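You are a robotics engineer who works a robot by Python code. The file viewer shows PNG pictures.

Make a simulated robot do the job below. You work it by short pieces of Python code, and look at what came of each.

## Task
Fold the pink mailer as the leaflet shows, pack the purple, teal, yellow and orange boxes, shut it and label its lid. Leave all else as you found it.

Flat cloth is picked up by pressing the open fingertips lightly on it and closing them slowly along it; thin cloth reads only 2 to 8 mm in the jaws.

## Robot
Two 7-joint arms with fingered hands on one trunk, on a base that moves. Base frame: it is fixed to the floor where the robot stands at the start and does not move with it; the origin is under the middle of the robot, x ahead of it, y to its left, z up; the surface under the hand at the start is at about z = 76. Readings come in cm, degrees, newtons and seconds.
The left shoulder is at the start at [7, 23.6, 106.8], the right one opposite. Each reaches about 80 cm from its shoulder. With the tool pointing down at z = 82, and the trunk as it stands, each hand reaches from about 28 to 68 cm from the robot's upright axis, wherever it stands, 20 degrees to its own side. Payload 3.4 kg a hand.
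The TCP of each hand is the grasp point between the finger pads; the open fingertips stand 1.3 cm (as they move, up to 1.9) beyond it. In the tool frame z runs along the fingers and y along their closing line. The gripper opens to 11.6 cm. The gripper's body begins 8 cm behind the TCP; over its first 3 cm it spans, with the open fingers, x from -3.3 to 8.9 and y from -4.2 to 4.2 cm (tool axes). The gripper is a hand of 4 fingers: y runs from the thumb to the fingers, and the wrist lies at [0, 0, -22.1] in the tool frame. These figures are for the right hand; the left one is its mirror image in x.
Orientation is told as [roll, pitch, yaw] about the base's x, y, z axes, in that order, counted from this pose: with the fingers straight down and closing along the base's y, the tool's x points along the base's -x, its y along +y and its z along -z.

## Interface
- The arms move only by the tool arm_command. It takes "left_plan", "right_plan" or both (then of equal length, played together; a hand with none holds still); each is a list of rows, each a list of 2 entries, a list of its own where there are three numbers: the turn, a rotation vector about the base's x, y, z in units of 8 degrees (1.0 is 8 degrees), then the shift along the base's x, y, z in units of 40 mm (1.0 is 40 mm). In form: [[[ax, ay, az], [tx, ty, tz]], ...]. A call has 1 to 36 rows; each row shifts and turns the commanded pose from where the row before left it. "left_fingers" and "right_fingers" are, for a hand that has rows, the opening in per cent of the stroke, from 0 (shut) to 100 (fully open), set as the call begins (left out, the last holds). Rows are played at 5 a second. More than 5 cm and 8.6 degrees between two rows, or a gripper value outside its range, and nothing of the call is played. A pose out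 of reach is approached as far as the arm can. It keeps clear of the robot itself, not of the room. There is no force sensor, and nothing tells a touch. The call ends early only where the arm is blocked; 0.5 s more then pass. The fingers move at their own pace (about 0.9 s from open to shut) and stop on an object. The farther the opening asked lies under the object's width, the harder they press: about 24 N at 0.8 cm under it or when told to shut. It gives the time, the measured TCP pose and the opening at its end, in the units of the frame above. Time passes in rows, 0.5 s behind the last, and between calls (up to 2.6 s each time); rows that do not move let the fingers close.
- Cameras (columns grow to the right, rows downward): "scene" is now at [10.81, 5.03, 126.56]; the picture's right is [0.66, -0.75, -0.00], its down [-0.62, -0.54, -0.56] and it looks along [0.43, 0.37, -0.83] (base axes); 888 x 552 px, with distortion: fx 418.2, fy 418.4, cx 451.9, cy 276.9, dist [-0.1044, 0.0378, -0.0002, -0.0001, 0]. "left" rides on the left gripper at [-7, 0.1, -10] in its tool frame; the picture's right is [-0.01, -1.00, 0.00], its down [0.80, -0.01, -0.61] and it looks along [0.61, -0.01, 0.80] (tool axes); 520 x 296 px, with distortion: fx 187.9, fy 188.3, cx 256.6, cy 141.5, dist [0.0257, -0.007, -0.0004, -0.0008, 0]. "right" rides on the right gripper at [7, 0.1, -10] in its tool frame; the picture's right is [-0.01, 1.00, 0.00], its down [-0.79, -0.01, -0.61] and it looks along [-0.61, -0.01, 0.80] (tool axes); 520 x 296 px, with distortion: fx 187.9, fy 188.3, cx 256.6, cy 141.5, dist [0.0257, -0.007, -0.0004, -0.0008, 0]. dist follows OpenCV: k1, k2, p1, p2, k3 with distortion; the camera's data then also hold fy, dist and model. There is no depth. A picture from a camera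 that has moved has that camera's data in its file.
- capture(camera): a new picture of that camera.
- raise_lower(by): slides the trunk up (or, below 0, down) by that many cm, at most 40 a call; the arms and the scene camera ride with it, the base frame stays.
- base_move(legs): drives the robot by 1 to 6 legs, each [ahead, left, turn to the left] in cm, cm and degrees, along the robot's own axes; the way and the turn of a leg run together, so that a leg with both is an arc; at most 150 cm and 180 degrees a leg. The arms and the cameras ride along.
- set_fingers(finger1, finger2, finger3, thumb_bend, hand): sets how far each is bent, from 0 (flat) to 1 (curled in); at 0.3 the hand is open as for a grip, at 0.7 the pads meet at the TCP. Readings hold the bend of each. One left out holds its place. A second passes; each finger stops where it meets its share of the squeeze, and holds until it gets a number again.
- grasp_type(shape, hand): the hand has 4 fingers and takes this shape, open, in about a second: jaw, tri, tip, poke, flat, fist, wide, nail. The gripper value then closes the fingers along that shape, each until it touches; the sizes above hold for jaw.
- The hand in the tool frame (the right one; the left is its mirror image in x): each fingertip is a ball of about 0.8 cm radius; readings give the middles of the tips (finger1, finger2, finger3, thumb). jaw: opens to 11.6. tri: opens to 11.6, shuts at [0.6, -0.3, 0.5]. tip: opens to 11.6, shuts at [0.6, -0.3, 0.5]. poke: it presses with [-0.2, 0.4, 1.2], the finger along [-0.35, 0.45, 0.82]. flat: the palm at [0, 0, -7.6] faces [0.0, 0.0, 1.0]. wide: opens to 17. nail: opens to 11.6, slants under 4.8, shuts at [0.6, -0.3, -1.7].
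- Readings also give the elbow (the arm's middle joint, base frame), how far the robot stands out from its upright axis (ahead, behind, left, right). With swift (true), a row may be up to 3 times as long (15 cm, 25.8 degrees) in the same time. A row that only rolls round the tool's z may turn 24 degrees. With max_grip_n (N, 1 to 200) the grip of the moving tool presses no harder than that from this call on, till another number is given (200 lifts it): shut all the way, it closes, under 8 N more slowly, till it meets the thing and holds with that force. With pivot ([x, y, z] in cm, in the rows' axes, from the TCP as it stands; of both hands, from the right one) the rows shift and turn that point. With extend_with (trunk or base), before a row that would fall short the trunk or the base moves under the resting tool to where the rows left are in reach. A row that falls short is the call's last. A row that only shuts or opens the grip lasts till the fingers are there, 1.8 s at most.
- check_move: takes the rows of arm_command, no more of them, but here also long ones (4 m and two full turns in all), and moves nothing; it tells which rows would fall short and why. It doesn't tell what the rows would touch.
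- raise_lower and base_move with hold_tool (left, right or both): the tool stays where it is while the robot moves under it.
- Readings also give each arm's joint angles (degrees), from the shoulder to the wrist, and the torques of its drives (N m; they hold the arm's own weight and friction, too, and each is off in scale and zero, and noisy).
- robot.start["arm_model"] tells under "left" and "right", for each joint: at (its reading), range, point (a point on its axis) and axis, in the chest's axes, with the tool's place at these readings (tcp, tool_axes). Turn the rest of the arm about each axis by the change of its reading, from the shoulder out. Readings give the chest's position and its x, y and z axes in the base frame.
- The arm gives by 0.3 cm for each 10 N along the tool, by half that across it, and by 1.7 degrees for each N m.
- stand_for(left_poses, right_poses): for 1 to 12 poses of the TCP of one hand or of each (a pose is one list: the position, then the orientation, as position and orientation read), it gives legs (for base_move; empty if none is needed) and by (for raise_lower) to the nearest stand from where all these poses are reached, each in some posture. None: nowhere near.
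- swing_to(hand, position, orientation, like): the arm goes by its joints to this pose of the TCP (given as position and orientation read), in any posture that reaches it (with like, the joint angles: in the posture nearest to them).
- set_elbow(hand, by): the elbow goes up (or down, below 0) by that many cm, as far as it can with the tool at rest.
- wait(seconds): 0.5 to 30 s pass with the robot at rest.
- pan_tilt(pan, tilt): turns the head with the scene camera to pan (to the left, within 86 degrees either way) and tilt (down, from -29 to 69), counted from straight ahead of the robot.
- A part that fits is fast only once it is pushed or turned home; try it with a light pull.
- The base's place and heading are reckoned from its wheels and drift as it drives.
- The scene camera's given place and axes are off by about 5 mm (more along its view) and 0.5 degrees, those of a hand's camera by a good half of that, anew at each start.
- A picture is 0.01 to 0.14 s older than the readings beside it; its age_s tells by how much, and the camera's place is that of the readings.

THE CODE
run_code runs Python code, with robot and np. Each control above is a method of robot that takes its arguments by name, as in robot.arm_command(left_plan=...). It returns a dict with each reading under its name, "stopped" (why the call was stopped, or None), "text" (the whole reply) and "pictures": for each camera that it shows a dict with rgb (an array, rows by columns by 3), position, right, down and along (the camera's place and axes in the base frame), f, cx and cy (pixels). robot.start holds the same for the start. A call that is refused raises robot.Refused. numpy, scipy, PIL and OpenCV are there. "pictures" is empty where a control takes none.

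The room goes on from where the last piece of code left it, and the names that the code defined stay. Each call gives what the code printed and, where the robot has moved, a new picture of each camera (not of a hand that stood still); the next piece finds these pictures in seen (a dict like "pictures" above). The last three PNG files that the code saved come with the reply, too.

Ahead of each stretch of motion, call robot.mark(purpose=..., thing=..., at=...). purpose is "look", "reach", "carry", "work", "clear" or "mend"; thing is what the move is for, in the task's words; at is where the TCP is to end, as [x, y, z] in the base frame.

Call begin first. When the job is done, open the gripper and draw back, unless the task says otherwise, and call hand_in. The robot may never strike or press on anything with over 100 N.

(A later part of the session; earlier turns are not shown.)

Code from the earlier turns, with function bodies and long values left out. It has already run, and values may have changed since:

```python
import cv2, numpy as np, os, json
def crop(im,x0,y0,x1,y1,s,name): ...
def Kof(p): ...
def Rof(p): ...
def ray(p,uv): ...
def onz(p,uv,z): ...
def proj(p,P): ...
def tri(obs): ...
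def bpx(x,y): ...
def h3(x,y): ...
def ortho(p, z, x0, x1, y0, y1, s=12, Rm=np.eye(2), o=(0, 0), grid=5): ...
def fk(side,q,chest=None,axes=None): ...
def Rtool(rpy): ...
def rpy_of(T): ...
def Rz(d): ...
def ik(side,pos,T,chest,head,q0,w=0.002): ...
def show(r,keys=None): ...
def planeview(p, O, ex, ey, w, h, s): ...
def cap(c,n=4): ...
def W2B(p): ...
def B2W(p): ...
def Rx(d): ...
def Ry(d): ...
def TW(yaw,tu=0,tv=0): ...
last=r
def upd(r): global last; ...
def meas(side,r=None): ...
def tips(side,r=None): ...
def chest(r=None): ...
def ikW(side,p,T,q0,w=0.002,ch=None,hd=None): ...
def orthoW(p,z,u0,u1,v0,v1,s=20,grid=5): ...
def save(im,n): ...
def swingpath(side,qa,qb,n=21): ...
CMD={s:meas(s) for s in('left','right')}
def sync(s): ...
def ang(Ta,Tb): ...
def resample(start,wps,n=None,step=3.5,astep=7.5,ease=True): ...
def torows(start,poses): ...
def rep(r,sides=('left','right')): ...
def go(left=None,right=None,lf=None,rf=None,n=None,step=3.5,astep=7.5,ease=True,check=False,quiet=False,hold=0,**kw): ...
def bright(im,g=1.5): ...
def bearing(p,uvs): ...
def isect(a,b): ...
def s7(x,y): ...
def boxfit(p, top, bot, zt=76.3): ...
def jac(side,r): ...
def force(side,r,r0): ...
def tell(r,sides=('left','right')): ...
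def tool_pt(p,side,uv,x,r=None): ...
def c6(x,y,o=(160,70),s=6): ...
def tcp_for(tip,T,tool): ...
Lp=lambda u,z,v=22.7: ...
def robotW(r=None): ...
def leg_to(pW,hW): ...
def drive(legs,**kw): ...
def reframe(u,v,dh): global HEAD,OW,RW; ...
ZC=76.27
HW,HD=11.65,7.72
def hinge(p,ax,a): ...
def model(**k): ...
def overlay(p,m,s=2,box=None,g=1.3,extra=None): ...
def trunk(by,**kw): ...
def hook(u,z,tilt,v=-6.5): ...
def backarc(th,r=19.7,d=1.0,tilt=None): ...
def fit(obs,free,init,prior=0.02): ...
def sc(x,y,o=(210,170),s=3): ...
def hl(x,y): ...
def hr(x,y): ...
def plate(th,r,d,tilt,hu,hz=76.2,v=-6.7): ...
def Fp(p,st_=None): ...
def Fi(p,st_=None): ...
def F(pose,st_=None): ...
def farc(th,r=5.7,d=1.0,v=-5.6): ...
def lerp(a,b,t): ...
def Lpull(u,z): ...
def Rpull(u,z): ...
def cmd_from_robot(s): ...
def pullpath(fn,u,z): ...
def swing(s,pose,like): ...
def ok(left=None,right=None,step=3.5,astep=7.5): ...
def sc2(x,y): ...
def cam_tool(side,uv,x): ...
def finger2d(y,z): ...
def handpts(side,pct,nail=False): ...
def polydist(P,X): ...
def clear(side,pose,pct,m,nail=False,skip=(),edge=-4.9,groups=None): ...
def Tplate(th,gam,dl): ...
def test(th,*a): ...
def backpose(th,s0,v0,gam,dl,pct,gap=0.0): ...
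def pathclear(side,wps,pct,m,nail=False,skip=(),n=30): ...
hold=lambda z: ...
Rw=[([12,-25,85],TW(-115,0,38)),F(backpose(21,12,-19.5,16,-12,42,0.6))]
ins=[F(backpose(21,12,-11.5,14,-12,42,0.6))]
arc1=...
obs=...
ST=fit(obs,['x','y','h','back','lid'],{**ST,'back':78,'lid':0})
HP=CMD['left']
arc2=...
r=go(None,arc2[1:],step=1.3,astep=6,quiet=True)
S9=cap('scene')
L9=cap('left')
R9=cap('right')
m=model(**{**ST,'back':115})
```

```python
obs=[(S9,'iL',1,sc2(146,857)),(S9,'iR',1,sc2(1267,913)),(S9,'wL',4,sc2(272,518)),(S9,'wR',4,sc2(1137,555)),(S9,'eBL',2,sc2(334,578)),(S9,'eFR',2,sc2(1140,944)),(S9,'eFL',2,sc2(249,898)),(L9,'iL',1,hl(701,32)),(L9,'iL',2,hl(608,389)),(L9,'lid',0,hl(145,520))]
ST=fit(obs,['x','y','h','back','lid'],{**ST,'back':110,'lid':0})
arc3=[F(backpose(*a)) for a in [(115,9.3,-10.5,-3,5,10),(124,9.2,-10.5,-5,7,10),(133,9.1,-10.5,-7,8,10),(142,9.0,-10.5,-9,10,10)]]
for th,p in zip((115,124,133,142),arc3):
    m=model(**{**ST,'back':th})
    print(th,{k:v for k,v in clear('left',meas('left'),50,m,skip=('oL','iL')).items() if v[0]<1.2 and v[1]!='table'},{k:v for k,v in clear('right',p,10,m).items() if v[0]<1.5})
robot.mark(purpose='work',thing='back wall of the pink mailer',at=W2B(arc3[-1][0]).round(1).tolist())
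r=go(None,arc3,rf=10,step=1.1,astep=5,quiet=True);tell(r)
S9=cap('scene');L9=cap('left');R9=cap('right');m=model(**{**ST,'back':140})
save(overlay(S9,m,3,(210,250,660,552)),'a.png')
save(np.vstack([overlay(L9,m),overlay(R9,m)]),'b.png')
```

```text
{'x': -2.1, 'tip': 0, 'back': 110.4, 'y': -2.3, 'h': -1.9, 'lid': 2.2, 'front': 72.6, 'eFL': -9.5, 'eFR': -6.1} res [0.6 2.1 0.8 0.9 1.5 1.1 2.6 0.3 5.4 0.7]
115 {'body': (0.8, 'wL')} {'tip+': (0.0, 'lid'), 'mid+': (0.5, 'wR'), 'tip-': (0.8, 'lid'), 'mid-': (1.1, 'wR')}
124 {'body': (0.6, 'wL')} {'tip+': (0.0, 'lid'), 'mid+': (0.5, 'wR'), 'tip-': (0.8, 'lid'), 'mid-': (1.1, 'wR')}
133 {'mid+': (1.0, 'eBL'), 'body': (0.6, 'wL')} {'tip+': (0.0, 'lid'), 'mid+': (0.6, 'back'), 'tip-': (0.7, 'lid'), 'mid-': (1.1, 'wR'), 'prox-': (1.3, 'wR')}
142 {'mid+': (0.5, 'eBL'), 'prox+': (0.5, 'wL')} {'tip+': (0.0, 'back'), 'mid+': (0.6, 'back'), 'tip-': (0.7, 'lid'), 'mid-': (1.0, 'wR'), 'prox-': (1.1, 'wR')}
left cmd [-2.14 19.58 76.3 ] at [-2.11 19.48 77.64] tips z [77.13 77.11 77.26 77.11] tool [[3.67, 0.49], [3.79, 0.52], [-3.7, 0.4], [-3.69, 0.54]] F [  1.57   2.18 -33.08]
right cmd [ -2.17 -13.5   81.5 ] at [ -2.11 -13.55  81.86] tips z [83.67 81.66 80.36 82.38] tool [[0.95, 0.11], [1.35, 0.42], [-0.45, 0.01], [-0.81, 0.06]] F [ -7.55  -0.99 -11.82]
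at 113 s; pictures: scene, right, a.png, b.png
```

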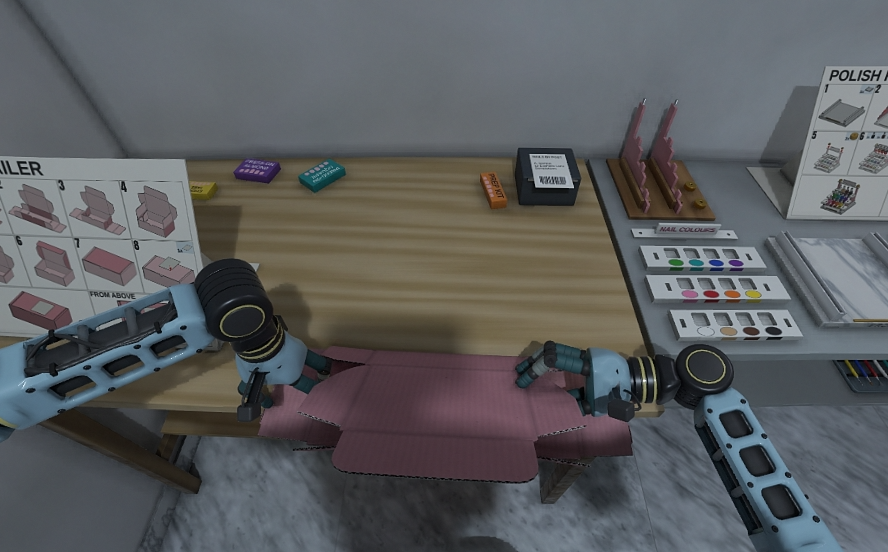

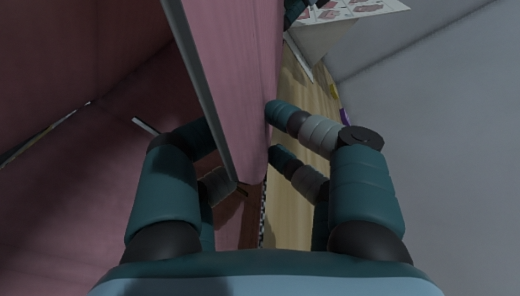

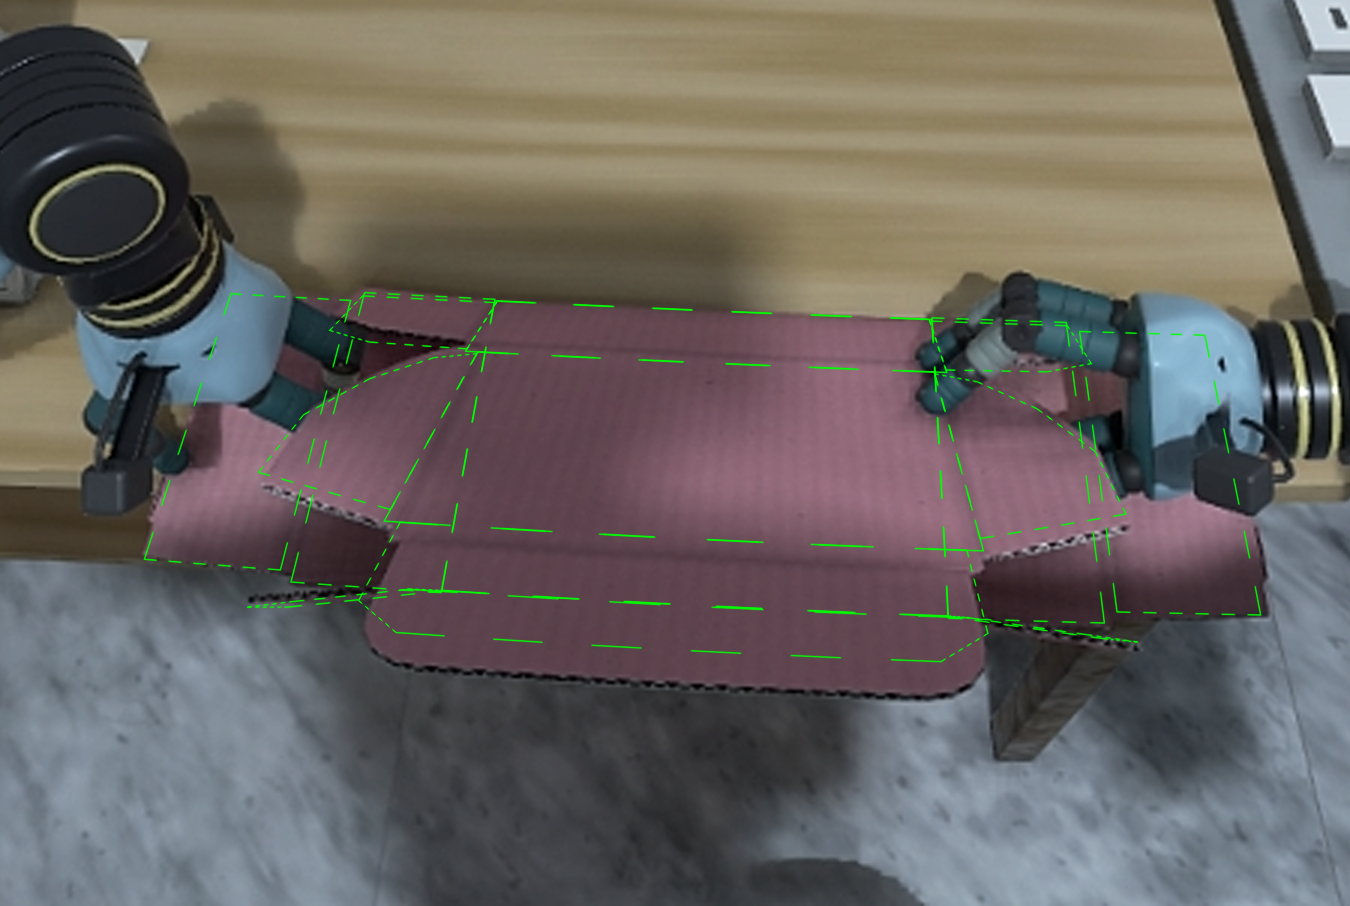

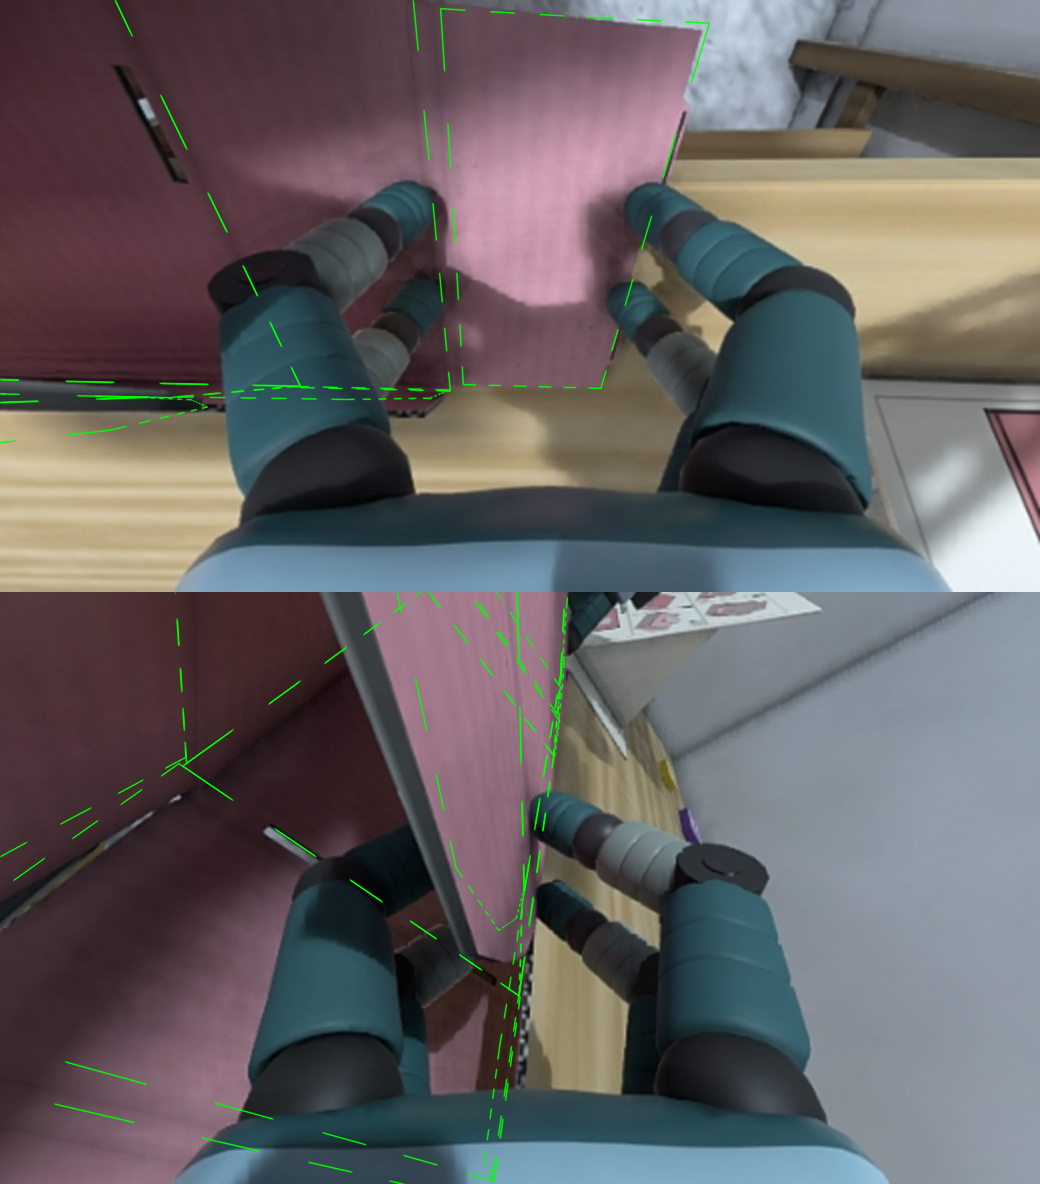

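```python
arc4=[F(backpose(*a)) for a in [(130,9.1,-10.6,-6,8,25),(115,9.3,-10.6,-3,5,30),(100,9.5,-10.6,0,3,35),(85,9.7,-10.8,2,2,35),(72,10,-11,4,2,35),(60,10.3,-11.5,6,2,35)]]
robot.mark(purpose='clear',thing='back wall of the pink mailer',at=W2B(arc4[-1][0]).round(1).tolist())
r=go([(HP[0],HP[1])],arc4,rf=35,step=1.8,astep=7.5,quiet=True);tell(r)
S9=cap('scene');L9=cap('left');R9=cap('right');m=model(**{**ST,'back':66})
save(overlay(S9,m,3,(210,150,660,530)),'a.png')
save(np.vstack([overlay(L9,m),overlay(R9,m)]),'b.png')
```

```text
left cmd [-2.14 19.58 76.75] at [-2.07 19.51 77.68] tips z [77.2  77.31 77.28 77.12] tool [[3.8, 0.48], [3.44, 0.35], [-3.7, 0.4], [-3.61, 0.58]] F [  2.53   0.12 -19.99]
right cmd [  8.69 -14.37  86.07] at [  8.93 -14.38  85.89] tips z [86.   82.84 85.57 88.9 ] tool [[2.94, 0.55], [2.77, 0.53], [-2.77, 0.46], [-2.81, 0.42]] F [ 0.   -0.12 -0.84]
at 117 s; pictures: scene, right, a.png, b.png
```

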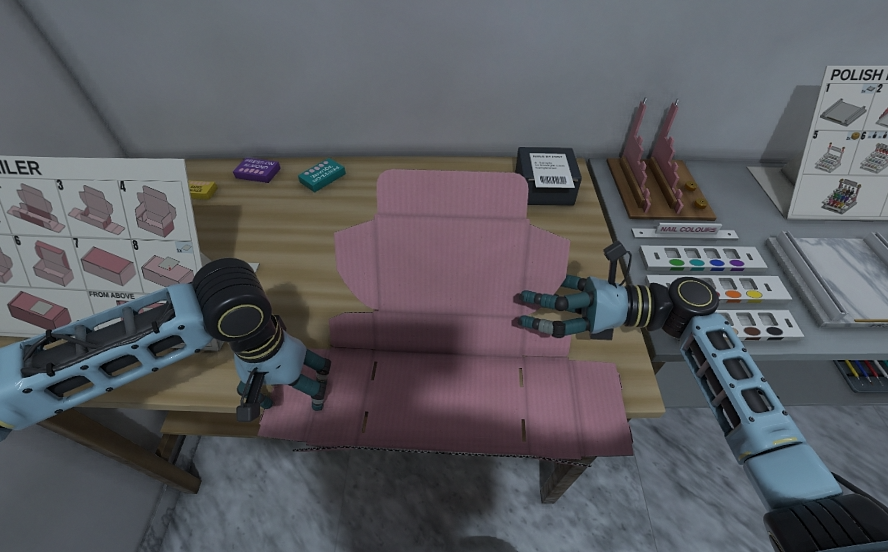

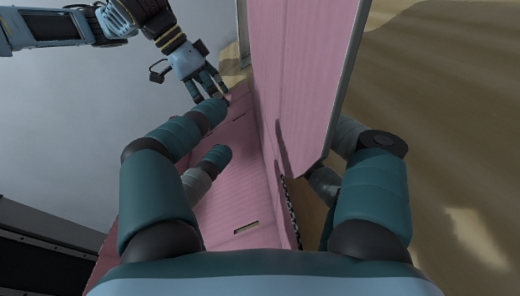

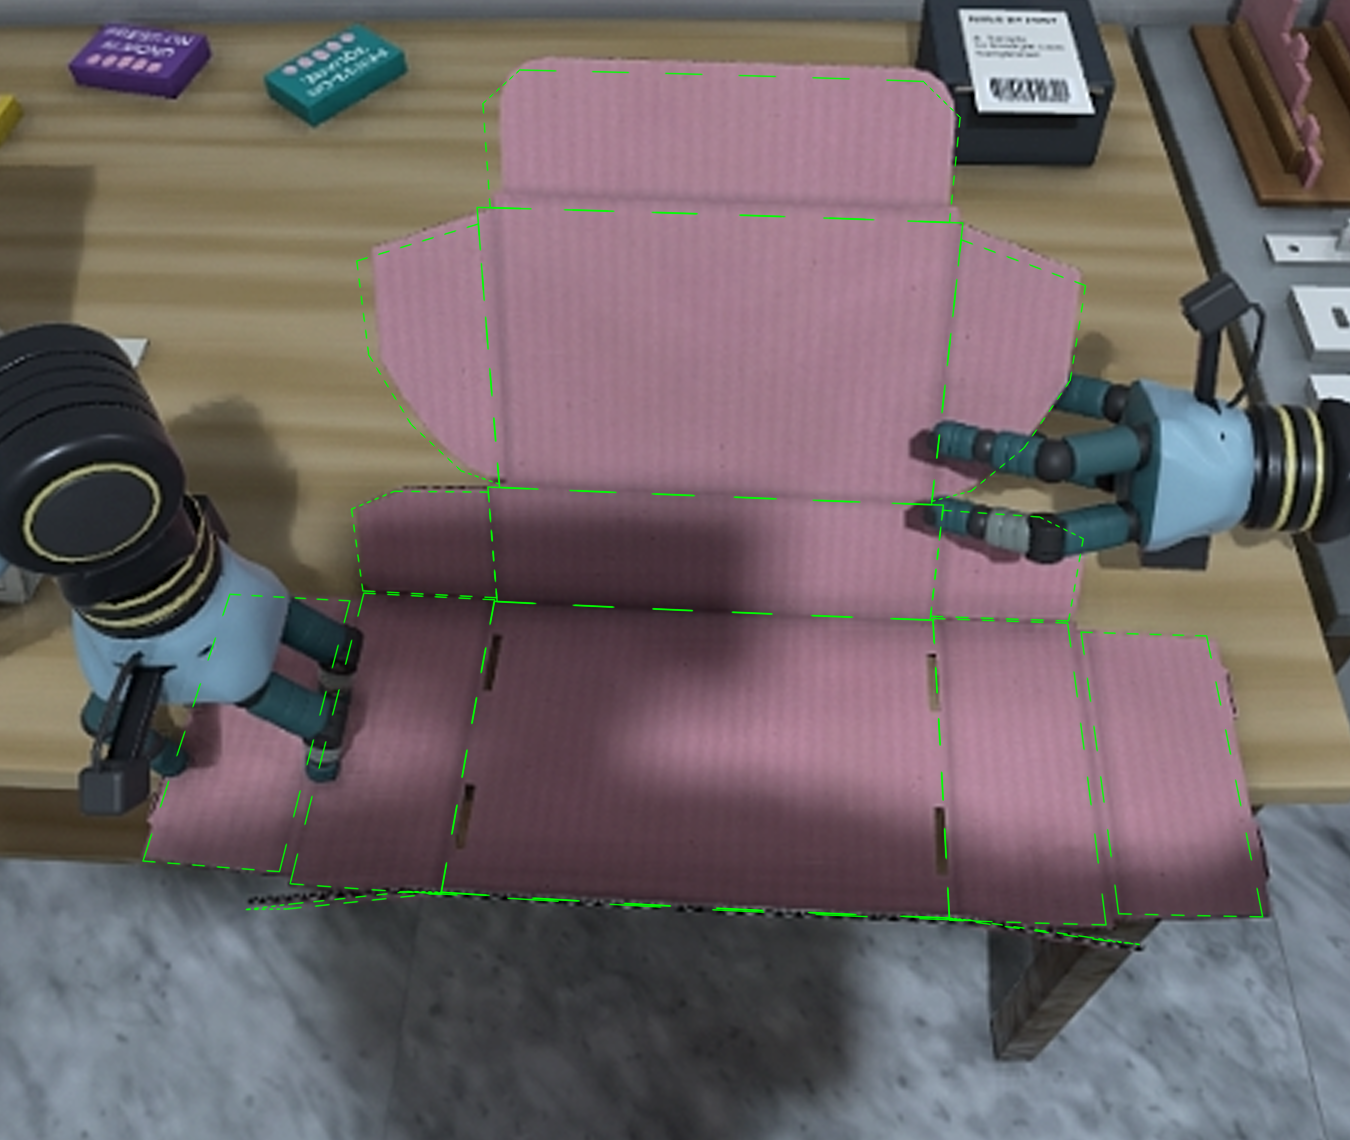

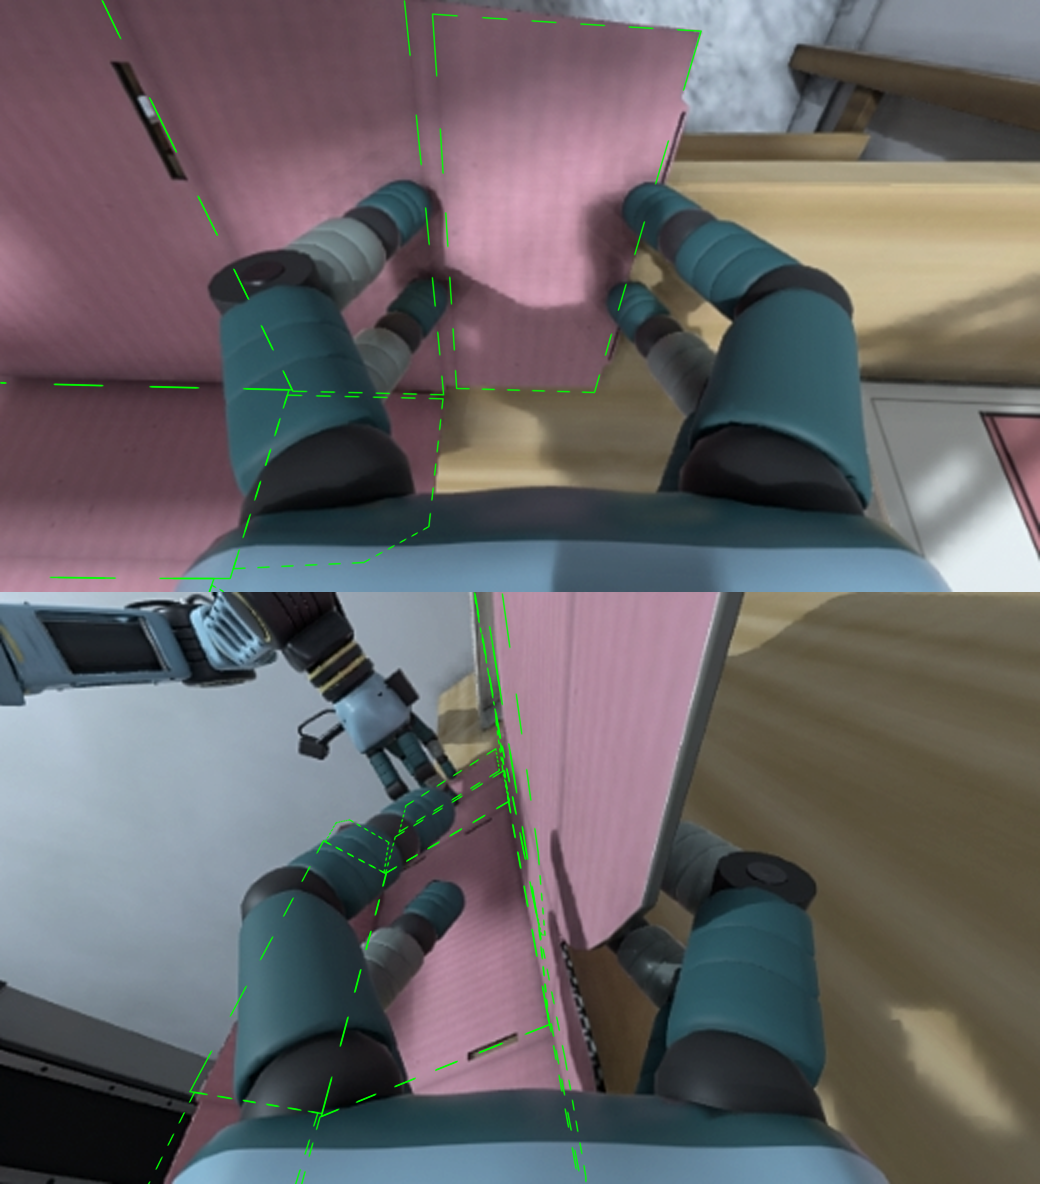

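```python
obs=[(S9,'iL',1,sc2(145,858)),(S9,'iR',1,sc2(1269,916)),(S9,'iR',2,sc2(1214,638)),(S9,'lid',1,sc2(492,195)),(S9,'lid',2,sc2(958,207)),(S9,'lid',0,sc2(505,482)),(S9,'eBL',2,sc2(356,508)),(S9,'eFR',2,sc2(1143,946)),(S9,'eFL',2,sc2(247,901)),(L9,'iL',1,hl(701,32)),(L9,'iL',2,hl(607,390)),(R9,'lid',3,hr(566,940))]
ST=fit(obs,['x','y','h','back','lid','eFL','eFR'],{**ST,'back':64,'lid':0})
def earframe(name,wall,e):
    "origin, up along hinge, along ear, outer normal (blank frame)"
    sg=1 if name[2]=='L' else -1;fb=1 if name[1]=='B' else -1
    c,s=np.cos(np.radians(wall)),np.sin(np.radians(wall))
    w=np.array([fb*c,0,s]);n=np.array([-fb*s,0,c]);vo=np.array([0,sg,0.]);ce,se=np.cos(np.radians(e)),np.sin(np.radians(e))
    return np.array([fb*HD,11.5*sg,ZC-0.1]),w,ce*vo+se*n,se*vo-ce*n
def earpose(side,name,e,r,s,tilt=55,gap=0.0,wall=None,yaw=0):
    wk='back' if name[1]=='B' else 'front';wall=ST[wk] if wall is None else wall
    o,w,d,no=earframe(name,wall,e);sg=1 if side=='right' else -1
    T=Rz(yaw)@Rx(sg*tilt)@TW(-90)
    m=model(**{**ST,wk:wall,name:e});mm={name:m[name]}
    for b in np.arange(5,-1,-0.1):
        pose=F((tcp_for(o+s*w+r*d+b*no,T,[sg*1.9,0,0.5]),T))
        if min(v[0] for v in clear(side,pose,0,mm,edge=999,groups=('tip+','tip-','mid+','mid-')).values())<=gap: break
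    return pose,m
def showpath(side,name,lst,**kw):
    out=[];q=np.array(last[side+'_joint angles'])
    for a in lst:
        pose,m=earpose(side,name,*a,**kw);c=clear(side,pose,0,m);q,e,pts=ikW(side,pose[0],pose[1],q)
        print(a,Fi(pose[0]).round(1),' '.join('%s %.1f%s'%(k,v[0],v[1]) for k,v in c.items() if v[0]<1.0),'q',q.round(),round(e,1));out.append(pose)
    return out
BR=showpath('right','eBR',[(0,5,5.2,55,1.0),(20,5,4.8),(45,5,3.8),(70,5.2,3),(95,5.2,2.7),(115,5.2,2.8),(130,5.2,3),(138,5.2,3.2)])
FR=showpath('right','eFR',[(-8,5,4.8,55,1.0),(20,5,4.4),(45,5,3.8),(70,5.2,3.4),(95,5.2,3.3),(115,5.2,3.3),(130,5.2,3.4),(138,5.2,3.6)])
```

```text
{'x': -2.4, 'tip': 0, 'back': 54.5, 'y': -2.4, 'h': -2.4, 'lid': 7.7, 'front': 72.6, 'eFL': -6.1, 'eFR': -3.3} res [ 1.1  3.9  2.   1.3  1.3  1.2  2.2  0.6  0.4  1.8  8.1 11. ]
(0, 5, 5.2, 55, 1.0) [ 14.8 -18.   76.2] tip+ -0.8table mid+ -1.0table prox+ 0.2table tip- -0.8table mid- -1.0table prox- 0.2table q [ 30.  31. -27.  63.  95. -79.  -0.] 0.0
(20, 5, 4.8) [ 11.2 -18.6  78.3] tip+ -0.3table mid+ 0.1table tip- -0.3table mid- -0.0eBR q [ 22.  38. -24.  79.  97. -78.   6.] 0.0
(45, 5, 3.8) [  7.9 -17.5  79.5] tip+ 0.8oR tip- 0.0eBR mid- -0.0eBR q [ 14.  42. -22.  91.  97. -74.  11.] 0.0
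(70, 5.2, 3) [  5.8 -15.8  80. ] tip+ 0.4eBR tip- -0.0eBR mid- 0.4eBR q [ 10.  43. -21.  98.  96. -72.  15.] 0.0
(95, 5.2, 2.7) [  5.  -13.5  80.2] tip+ 0.0eBR mid+ 0.7eBR tip- 0.1eBR mid- 0.9eBR q [ 10.  42. -23. 101.  94. -70.  18.] 0.0
(115, 5.2, 2.8) [  5.1 -11.9  80.2] tip+ 0.0eBR mid+ 0.6eBR tip- 0.6eBR q [ 11.  40. -25. 101.  92. -69.  20.] 0.0
(130, 5.2, 3) [  5.5 -10.7  80.1] tip+ -0.0eBR mid+ 0.4eBR tip- 0.8eBR q [ 13.  39. -26. 100.  90. -68.  21.] 0.0
(138, 5.2, 3.2) [  5.9 -10.1  80.1] tip+ -0.0eBR mid+ 0.4eBR q [ 14.  38. -27.  99.  89. -68.  22.] 0.0
(-8, 5, 4.8, 55, 1.0) [-14.5 -17.3  77.8] mid+ 0.1eFR q [-46.  33.  10. 130.  86. -72.   5.] 0.0
(20, 5, 4.4) [ -9.7 -18.6  78.9] tip+ 0.6oR mid+ -0.0eFR q [-35.  37.   9. 125.  89. -76.   9.] 0.0
(45, 5, 3.8) [ -6.5 -17.6  79.3] tip+ 0.0eFR mid+ 0.1eFR tip- 0.3oR mid- 0.8oR q [-25.  37.   4. 121.  88. -77.  12.] 0.0
(70, 5.2, 3.4) [ -4.5 -15.9  79.5] tip+ 0.0eFR mid+ 0.5eFR tip- 0.5eFR q [-19.  36.  -1. 119.  86. -77.  15.] 0.0
(95, 5.2, 3.3) [ -3.7 -13.5  79.6] tip+ 0.1eFR mid+ 0.9eFR tip- 0.0eFR mid- 0.7eFR q [-15.  34.  -5. 118.  82. -76.  19.] 0.0
(115, 5.2, 3.3) [ -3.7 -11.9  79.6] tip+ 0.6eFR tip- -0.0eFR mid- 0.5eFR q [-14.  32.  -8. 119.  80. -75.  21.] 0.0
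(130, 5.2, 3.4) [ -4.1 -10.7  79.6] tip+ 0.7base tip- -0.0eFR mid- 0.3eFR q [-14.  32.  -9. 120.  78. -75.  22.] 0.0
(138, 5.2, 3.6) [ -4.4 -10.1  79.7] tip+ 0.8base tip- 0.0eFR mid- 0.2eFR q [-14.  31. -10. 121.  77. -74.  23.] 0.0
at 117 s; pictures: none, as the robot has not moved
```

```python
ST.update(back=59,lid=4)
out=F(backpose(56,9.5,-21.5,14,4,35))
robot.mark(purpose='clear',thing='back wall of the pink mailer',at=W2B(out[0]).round(1).tolist())
r=go(None,[F(backpose(56,10.3,-14,8,2,35)),out],step=2.5,quiet=True);tell(r)
S9=cap('scene');L9=cap('left');R9=cap('right');m=model(**ST)
save(overlay(S9,m,3,(210,150,660,530)),'a.png')
save(overlay(R9,m,3),'b.png')
```

```text
left cmd [-2.14 19.58 76.75] at [-2.07 19.56 77.64] tips z [77.16 77.28 77.24 77.14] tool [[3.87, 0.48], [3.27, 0.34], [-3.7, 0.4], [-3.61, 0.52]] F [  2.39  -1.99 -19.98]
right cmd [  8.11 -24.16  85.12] at [  7.98 -24.19  85.13] tips z [85.02 82.   84.92 88.11] tool [[2.94, 0.55], [2.77, 0.53], [-2.77, 0.46], [-2.81, 0.42]] F [-2.71 -6.74 -0.4 ]
at 118 s; pictures: scene, right, a.png, b.png
```

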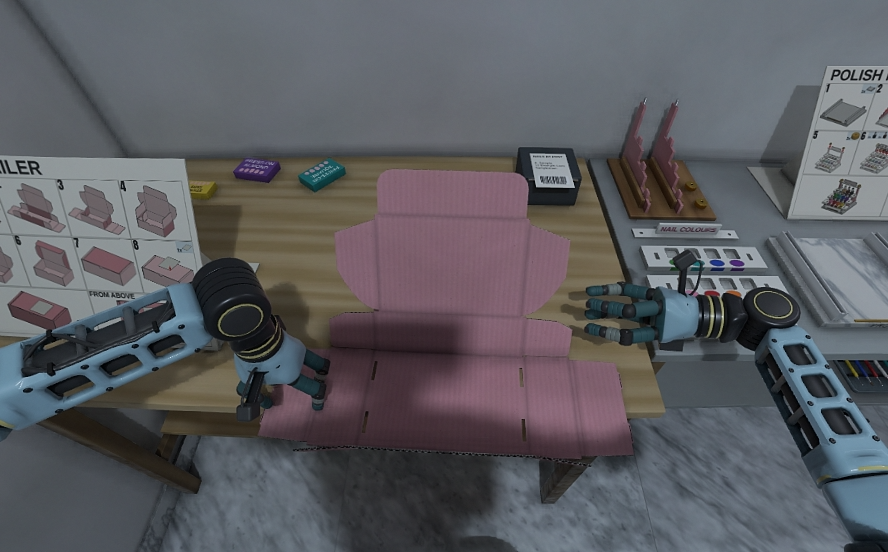

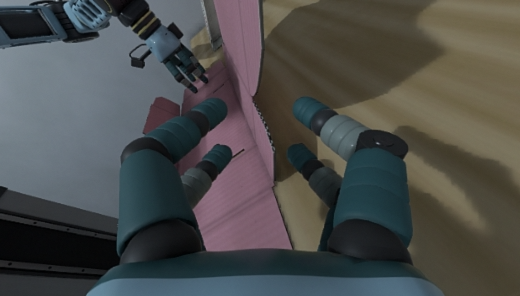

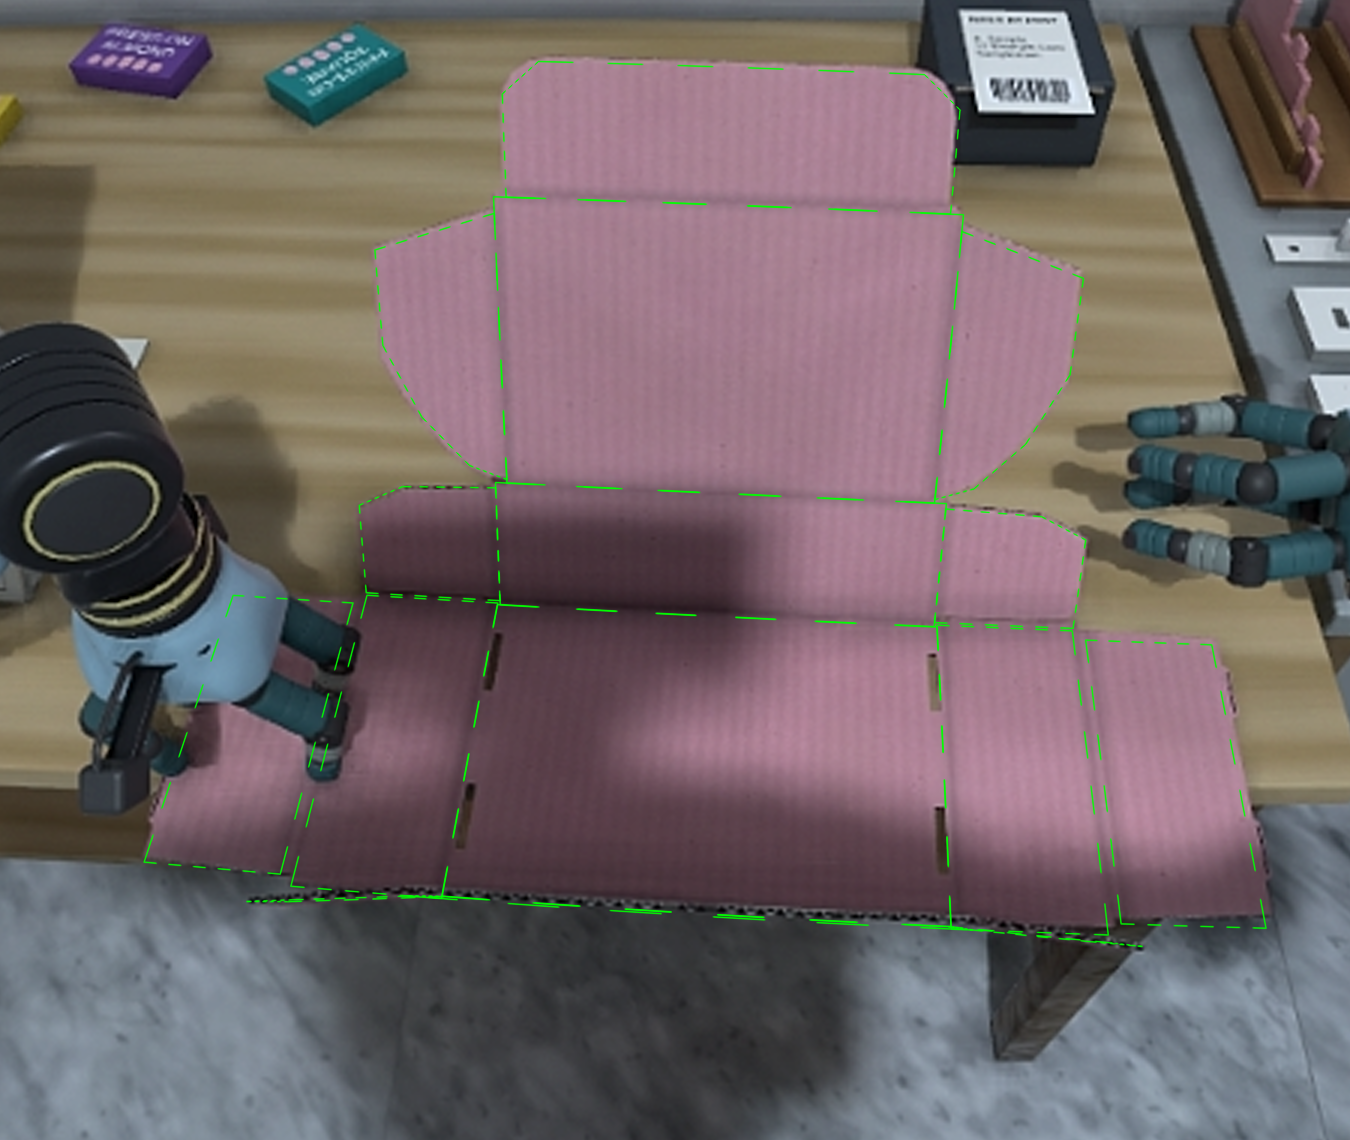

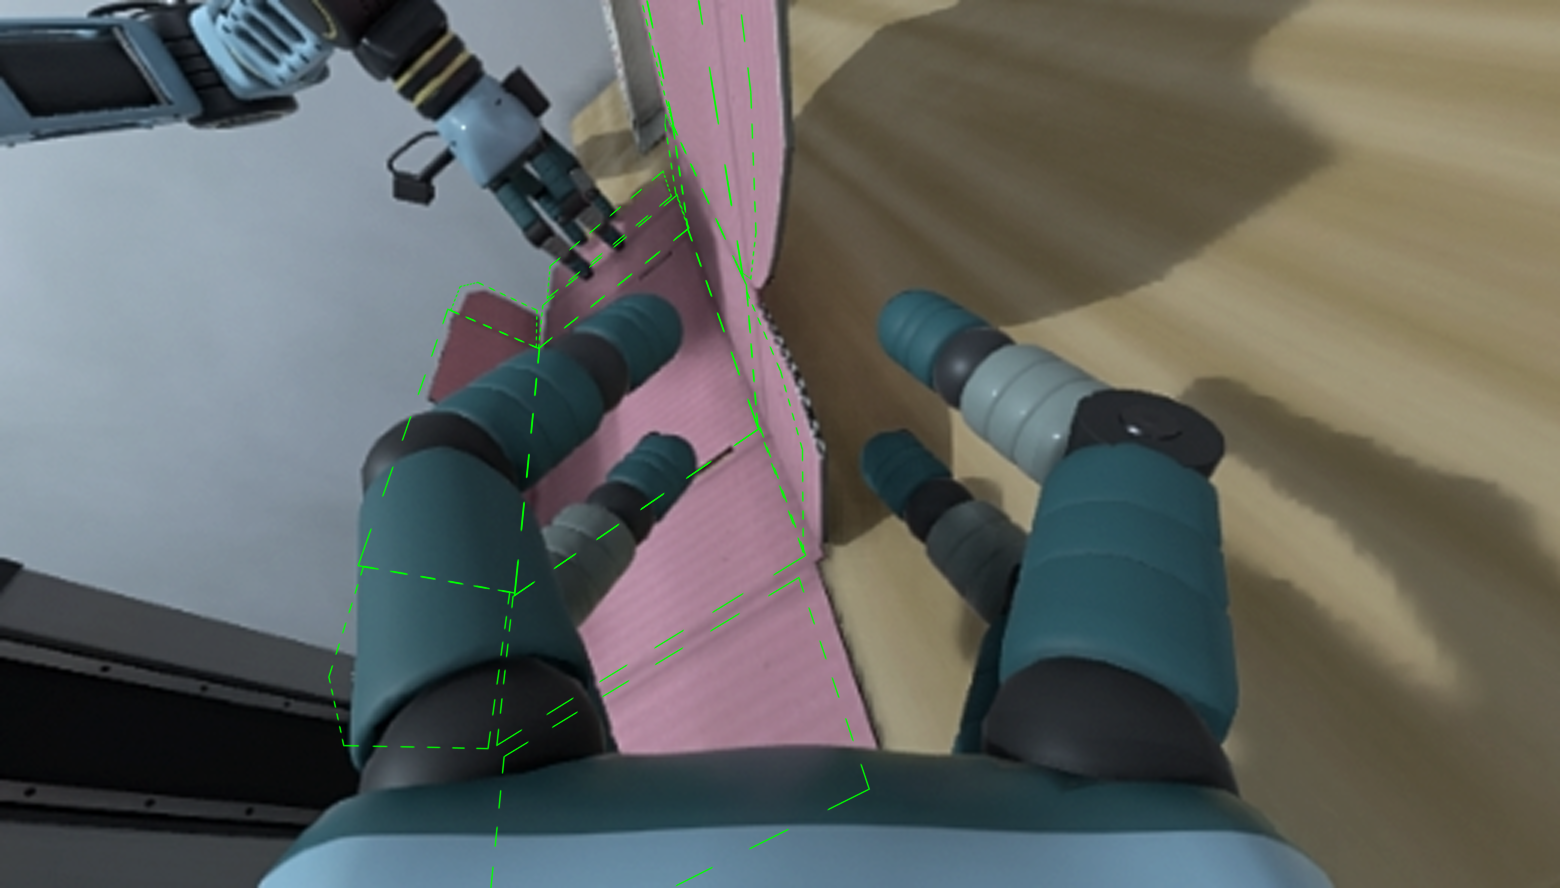

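```python
ST.update(x=-2.1,y=-2.4,h=-2.1,back=59,lid=4)
def earpose(side,name,e,r,z,tilt=52,gap=0.0,wall=None,yaw=0):
    wk='back' if name[1]=='B' else 'front';wall=ST[wk] if wall is None else wall
    o,w,d,no=earframe(name,wall,e);sg=1 if side=='right' else -1
    T=Rz(yaw)@Rx(sg*tilt)@TW(-90)
    s=(z-o[2]-r*d[2])/w[2];nh=no*[1,1,0];nh/=np.linalg.norm(nh)
    m=model(**{**ST,wk:wall,name:e});mm={name:m[name]}
    for b in np.arange(6,-1,-0.1):
        pose=F((tcp_for(o+s*w+r*d+b*nh,T,[sg*1.9,0,0.5]),T))
        if min(v[0] for v in clear(side,pose,0,mm,edge=999,groups=('tip+','tip-','mid+','mid-','prox+','prox-')).values())<=gap: break
    return pose,m
BR=showpath('right','eBR',[(0,5,80.7,52,0.9),(15,5,80.7),(35,5,80.8),(55,5,81),(75,5.2,81.2),(95,5.2,81.2),(115,5.2,81.2),(130,5.2,81.2),(141,5.2,81.2)])
FR=showpath('right','eFR',[(-5,5,80.7,52,1.0),(15,5,80.7),(35,5,80.7),(55,5,80.7),(75,5.2,80.7),(95,5.2,80.7),(115,5.2,80.7),(130,5.2,80.7),(141,5.2,80.7)])
TE=Rx(52)@TW(-90)
pre=[F((np.array([14.8,-24,80.5]),TE)),BR[0]]
print(pathclear('right',pre,35,model(**ST)),ok(None,pre+BR))
```

```text
(0, 5, 80.7, 52, 0.9) [ 14.5 -18.1  79.5] tip+ 0.9table tip- 0.9table mid- 0.9eBR q [ 31.  33. -26.  70.  92. -81.   7.] 0.0
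(15, 5, 80.7) [ 11.8 -18.8  79.5] tip+ 0.9table tip- 0.9table mid- 0.0eBR q [ 24.  37. -23.  79.  93. -80.   9.] 0.0
(35, 5, 80.8) [  8.8 -18.5  79.6] tip- 0.4eBR mid- 0.0eBR q [ 17.  41. -21.  88.  94. -78.  12.] 0.0
(55, 5, 81) [  6.6 -17.1  79.8] tip+ 0.8eBR tip- 0.0eBR mid- 0.2eBR q [ 13.  42. -21.  95.  93. -75.  15.] 0.0
(75, 5.2, 81.2) [  5.1 -15.5  80. ] tip+ 0.3eBR tip- -0.0eBR mid- 0.5eBR q [ 10.  43. -21. 100.  92. -73.  18.] 0.0
(95, 5.2, 81.2) [  4.6 -13.6  80. ] tip+ 0.0eBR mid+ 0.7eBR tip- 0.1eBR mid- 0.9eBR q [ 10.  41. -23. 102.  90. -72.  21.] 0.0
(115, 5.2, 81.2) [  4.8 -12.   80. ] tip+ -0.0eBR mid+ 0.5eBR tip- 0.5eBR q [ 12.  39. -24. 102.  88. -71.  23.] 0.0
(130, 5.2, 81.2) [  5.3 -10.9  80. ] tip+ -0.0eBR mid+ 0.4eBR tip- 0.8eBR q [ 14.  38. -26. 101.  86. -71.  24.] 0.0
(141, 5.2, 81.2) [  5.8 -10.1  80. ] tip+ 0.0eBR mid+ 0.3eBR q [ 15.  36. -27. 100.  85. -71.  24.] 0.0
(-5, 5, 80.7, 52, 1.0) [-14.2 -17.6  79.5]  q [-11.  93. -43. 134. 130. -23.  -9.] 0.0
(15, 5, 80.7) [-10.6 -18.7  79.5] mid+ 0.0eFR q [ -7.  89. -39. 128. 128. -31.  -5.] 0.0
(35, 5, 80.7) [ -7.7 -18.3  79.5] tip+ 0.4eFR mid+ 0.0eFR tip- 0.8oR q [ -2.  83. -39. 124. 121. -37.   3.] 0.0
(55, 5, 80.7) [ -5.6 -17.1  79.5] tip+ 0.0eFR mid+ 0.2eFR tip- 0.6oR q [  3.  77. -40. 121. 114. -41.  10.] 0.0
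(75, 5.2, 80.7) [ -4.1 -15.5  79.5] tip+ -0.0eFR mid+ 0.5eFR tip- 0.4eFR q [  8.  71. -42. 119. 109. -44.  15.] 0.0
(95, 5.2, 80.7) [ -3.6 -13.6  79.5] tip+ 0.1eFR mid+ 0.9eFR tip- 0.0eFR mid- 0.7eFR q [ 11.  67. -44. 119. 104. -45.  20.] 0.0
(115, 5.2, 80.7) [ -3.7 -12.1  79.5] tip+ 0.6oR tip- 0.0eFR mid- 0.5eFR q [ 12.  65. -45. 119. 100. -45.  24.] 0.0
(130, 5.2, 80.7) [ -4.1 -10.8  79.5] tip+ 0.6base tip- -0.0eFR mid- 0.3eFR q [ 13.  63. -47. 120.  96. -44.  27.] 0.0
(141, 5.2, 80.7) [ -4.5 -10.1  79.5] tip+ 0.6base tip- 0.0eFR mid- 0.2eFR q [ 13.  63. -48. 121.  94. -44.  29.] 0.0
{'tip+': (0.9, 'table'), 'mid+': (1.4, 'table'), 'tip-': (0.1, 'eBR'), 'mid-': (-0.4, 'eBR')} True
at 118 s; pictures: scene
```

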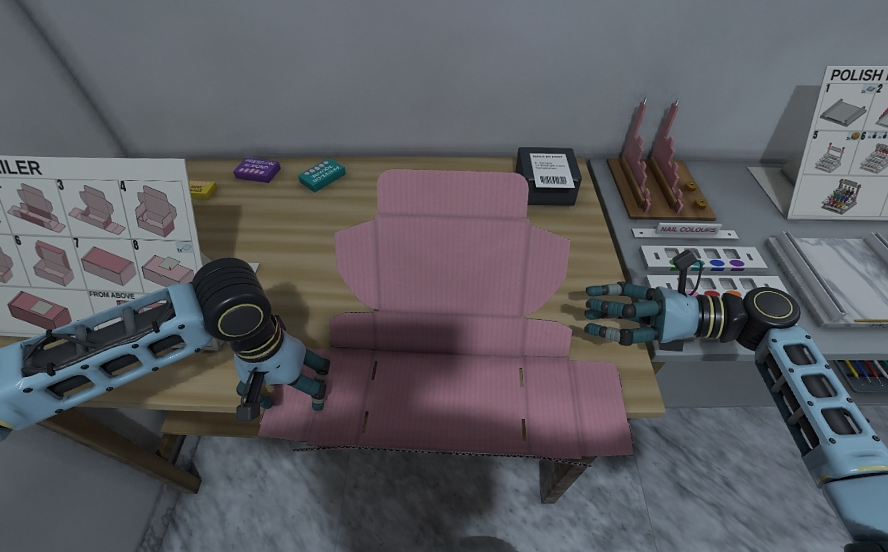

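```python
robot.mark(purpose='reach',thing='back right ear',at=W2B(BR[0][0]).round(1).tolist())
r=go(None,pre,rf=0,step=2.5,quiet=True);r0=r
robot.mark(purpose='work',thing='back right ear',at=W2B(BR[-1][0]).round(1).tolist())
r=go(None,BR[1:],step=1.5,quiet=True);tell(r)
def look(stt,box=(210,150,660,530),hands=('left','right')):
    global S9,L9,R9
    S9=cap('scene');L9=cap('left');R9=cap('right');m=model(**stt)
    save(overlay(S9,m,3,box),'a.png')
    if len(hands)==2: save(np.vstack([overlay(L9,m),overlay(R9,m)]),'b.png')
    elif hands: save(overlay(L9 if hands[0]=='left' else R9,m,3),'b.png')
look({**ST,'eBR':138},hands=('right',))
```

```text
left cmd [-2.14 19.58 76.75] at [-1.97 19.34 77.58] tips z [77.18 77.16 77.   77.11] tool [[3.91, 0.44], [4.23, 0.48], [-3.66, 0.54], [-3.9, 0.42]] F [-2.14  0.66 -0.68]
right cmd [  3.29 -12.73  80.01] at [  3.24 -12.83  79.73] tips z [80.95 77.94 78.02 80.99] tool [[0.55, 0.36], [0.45, 0.43], [-0.57, 0.45], [-0.32, 0.32]] F [ 0.    2.26 -2.46]
at 124 s; pictures: scene, right, left, a.png, b.png
```

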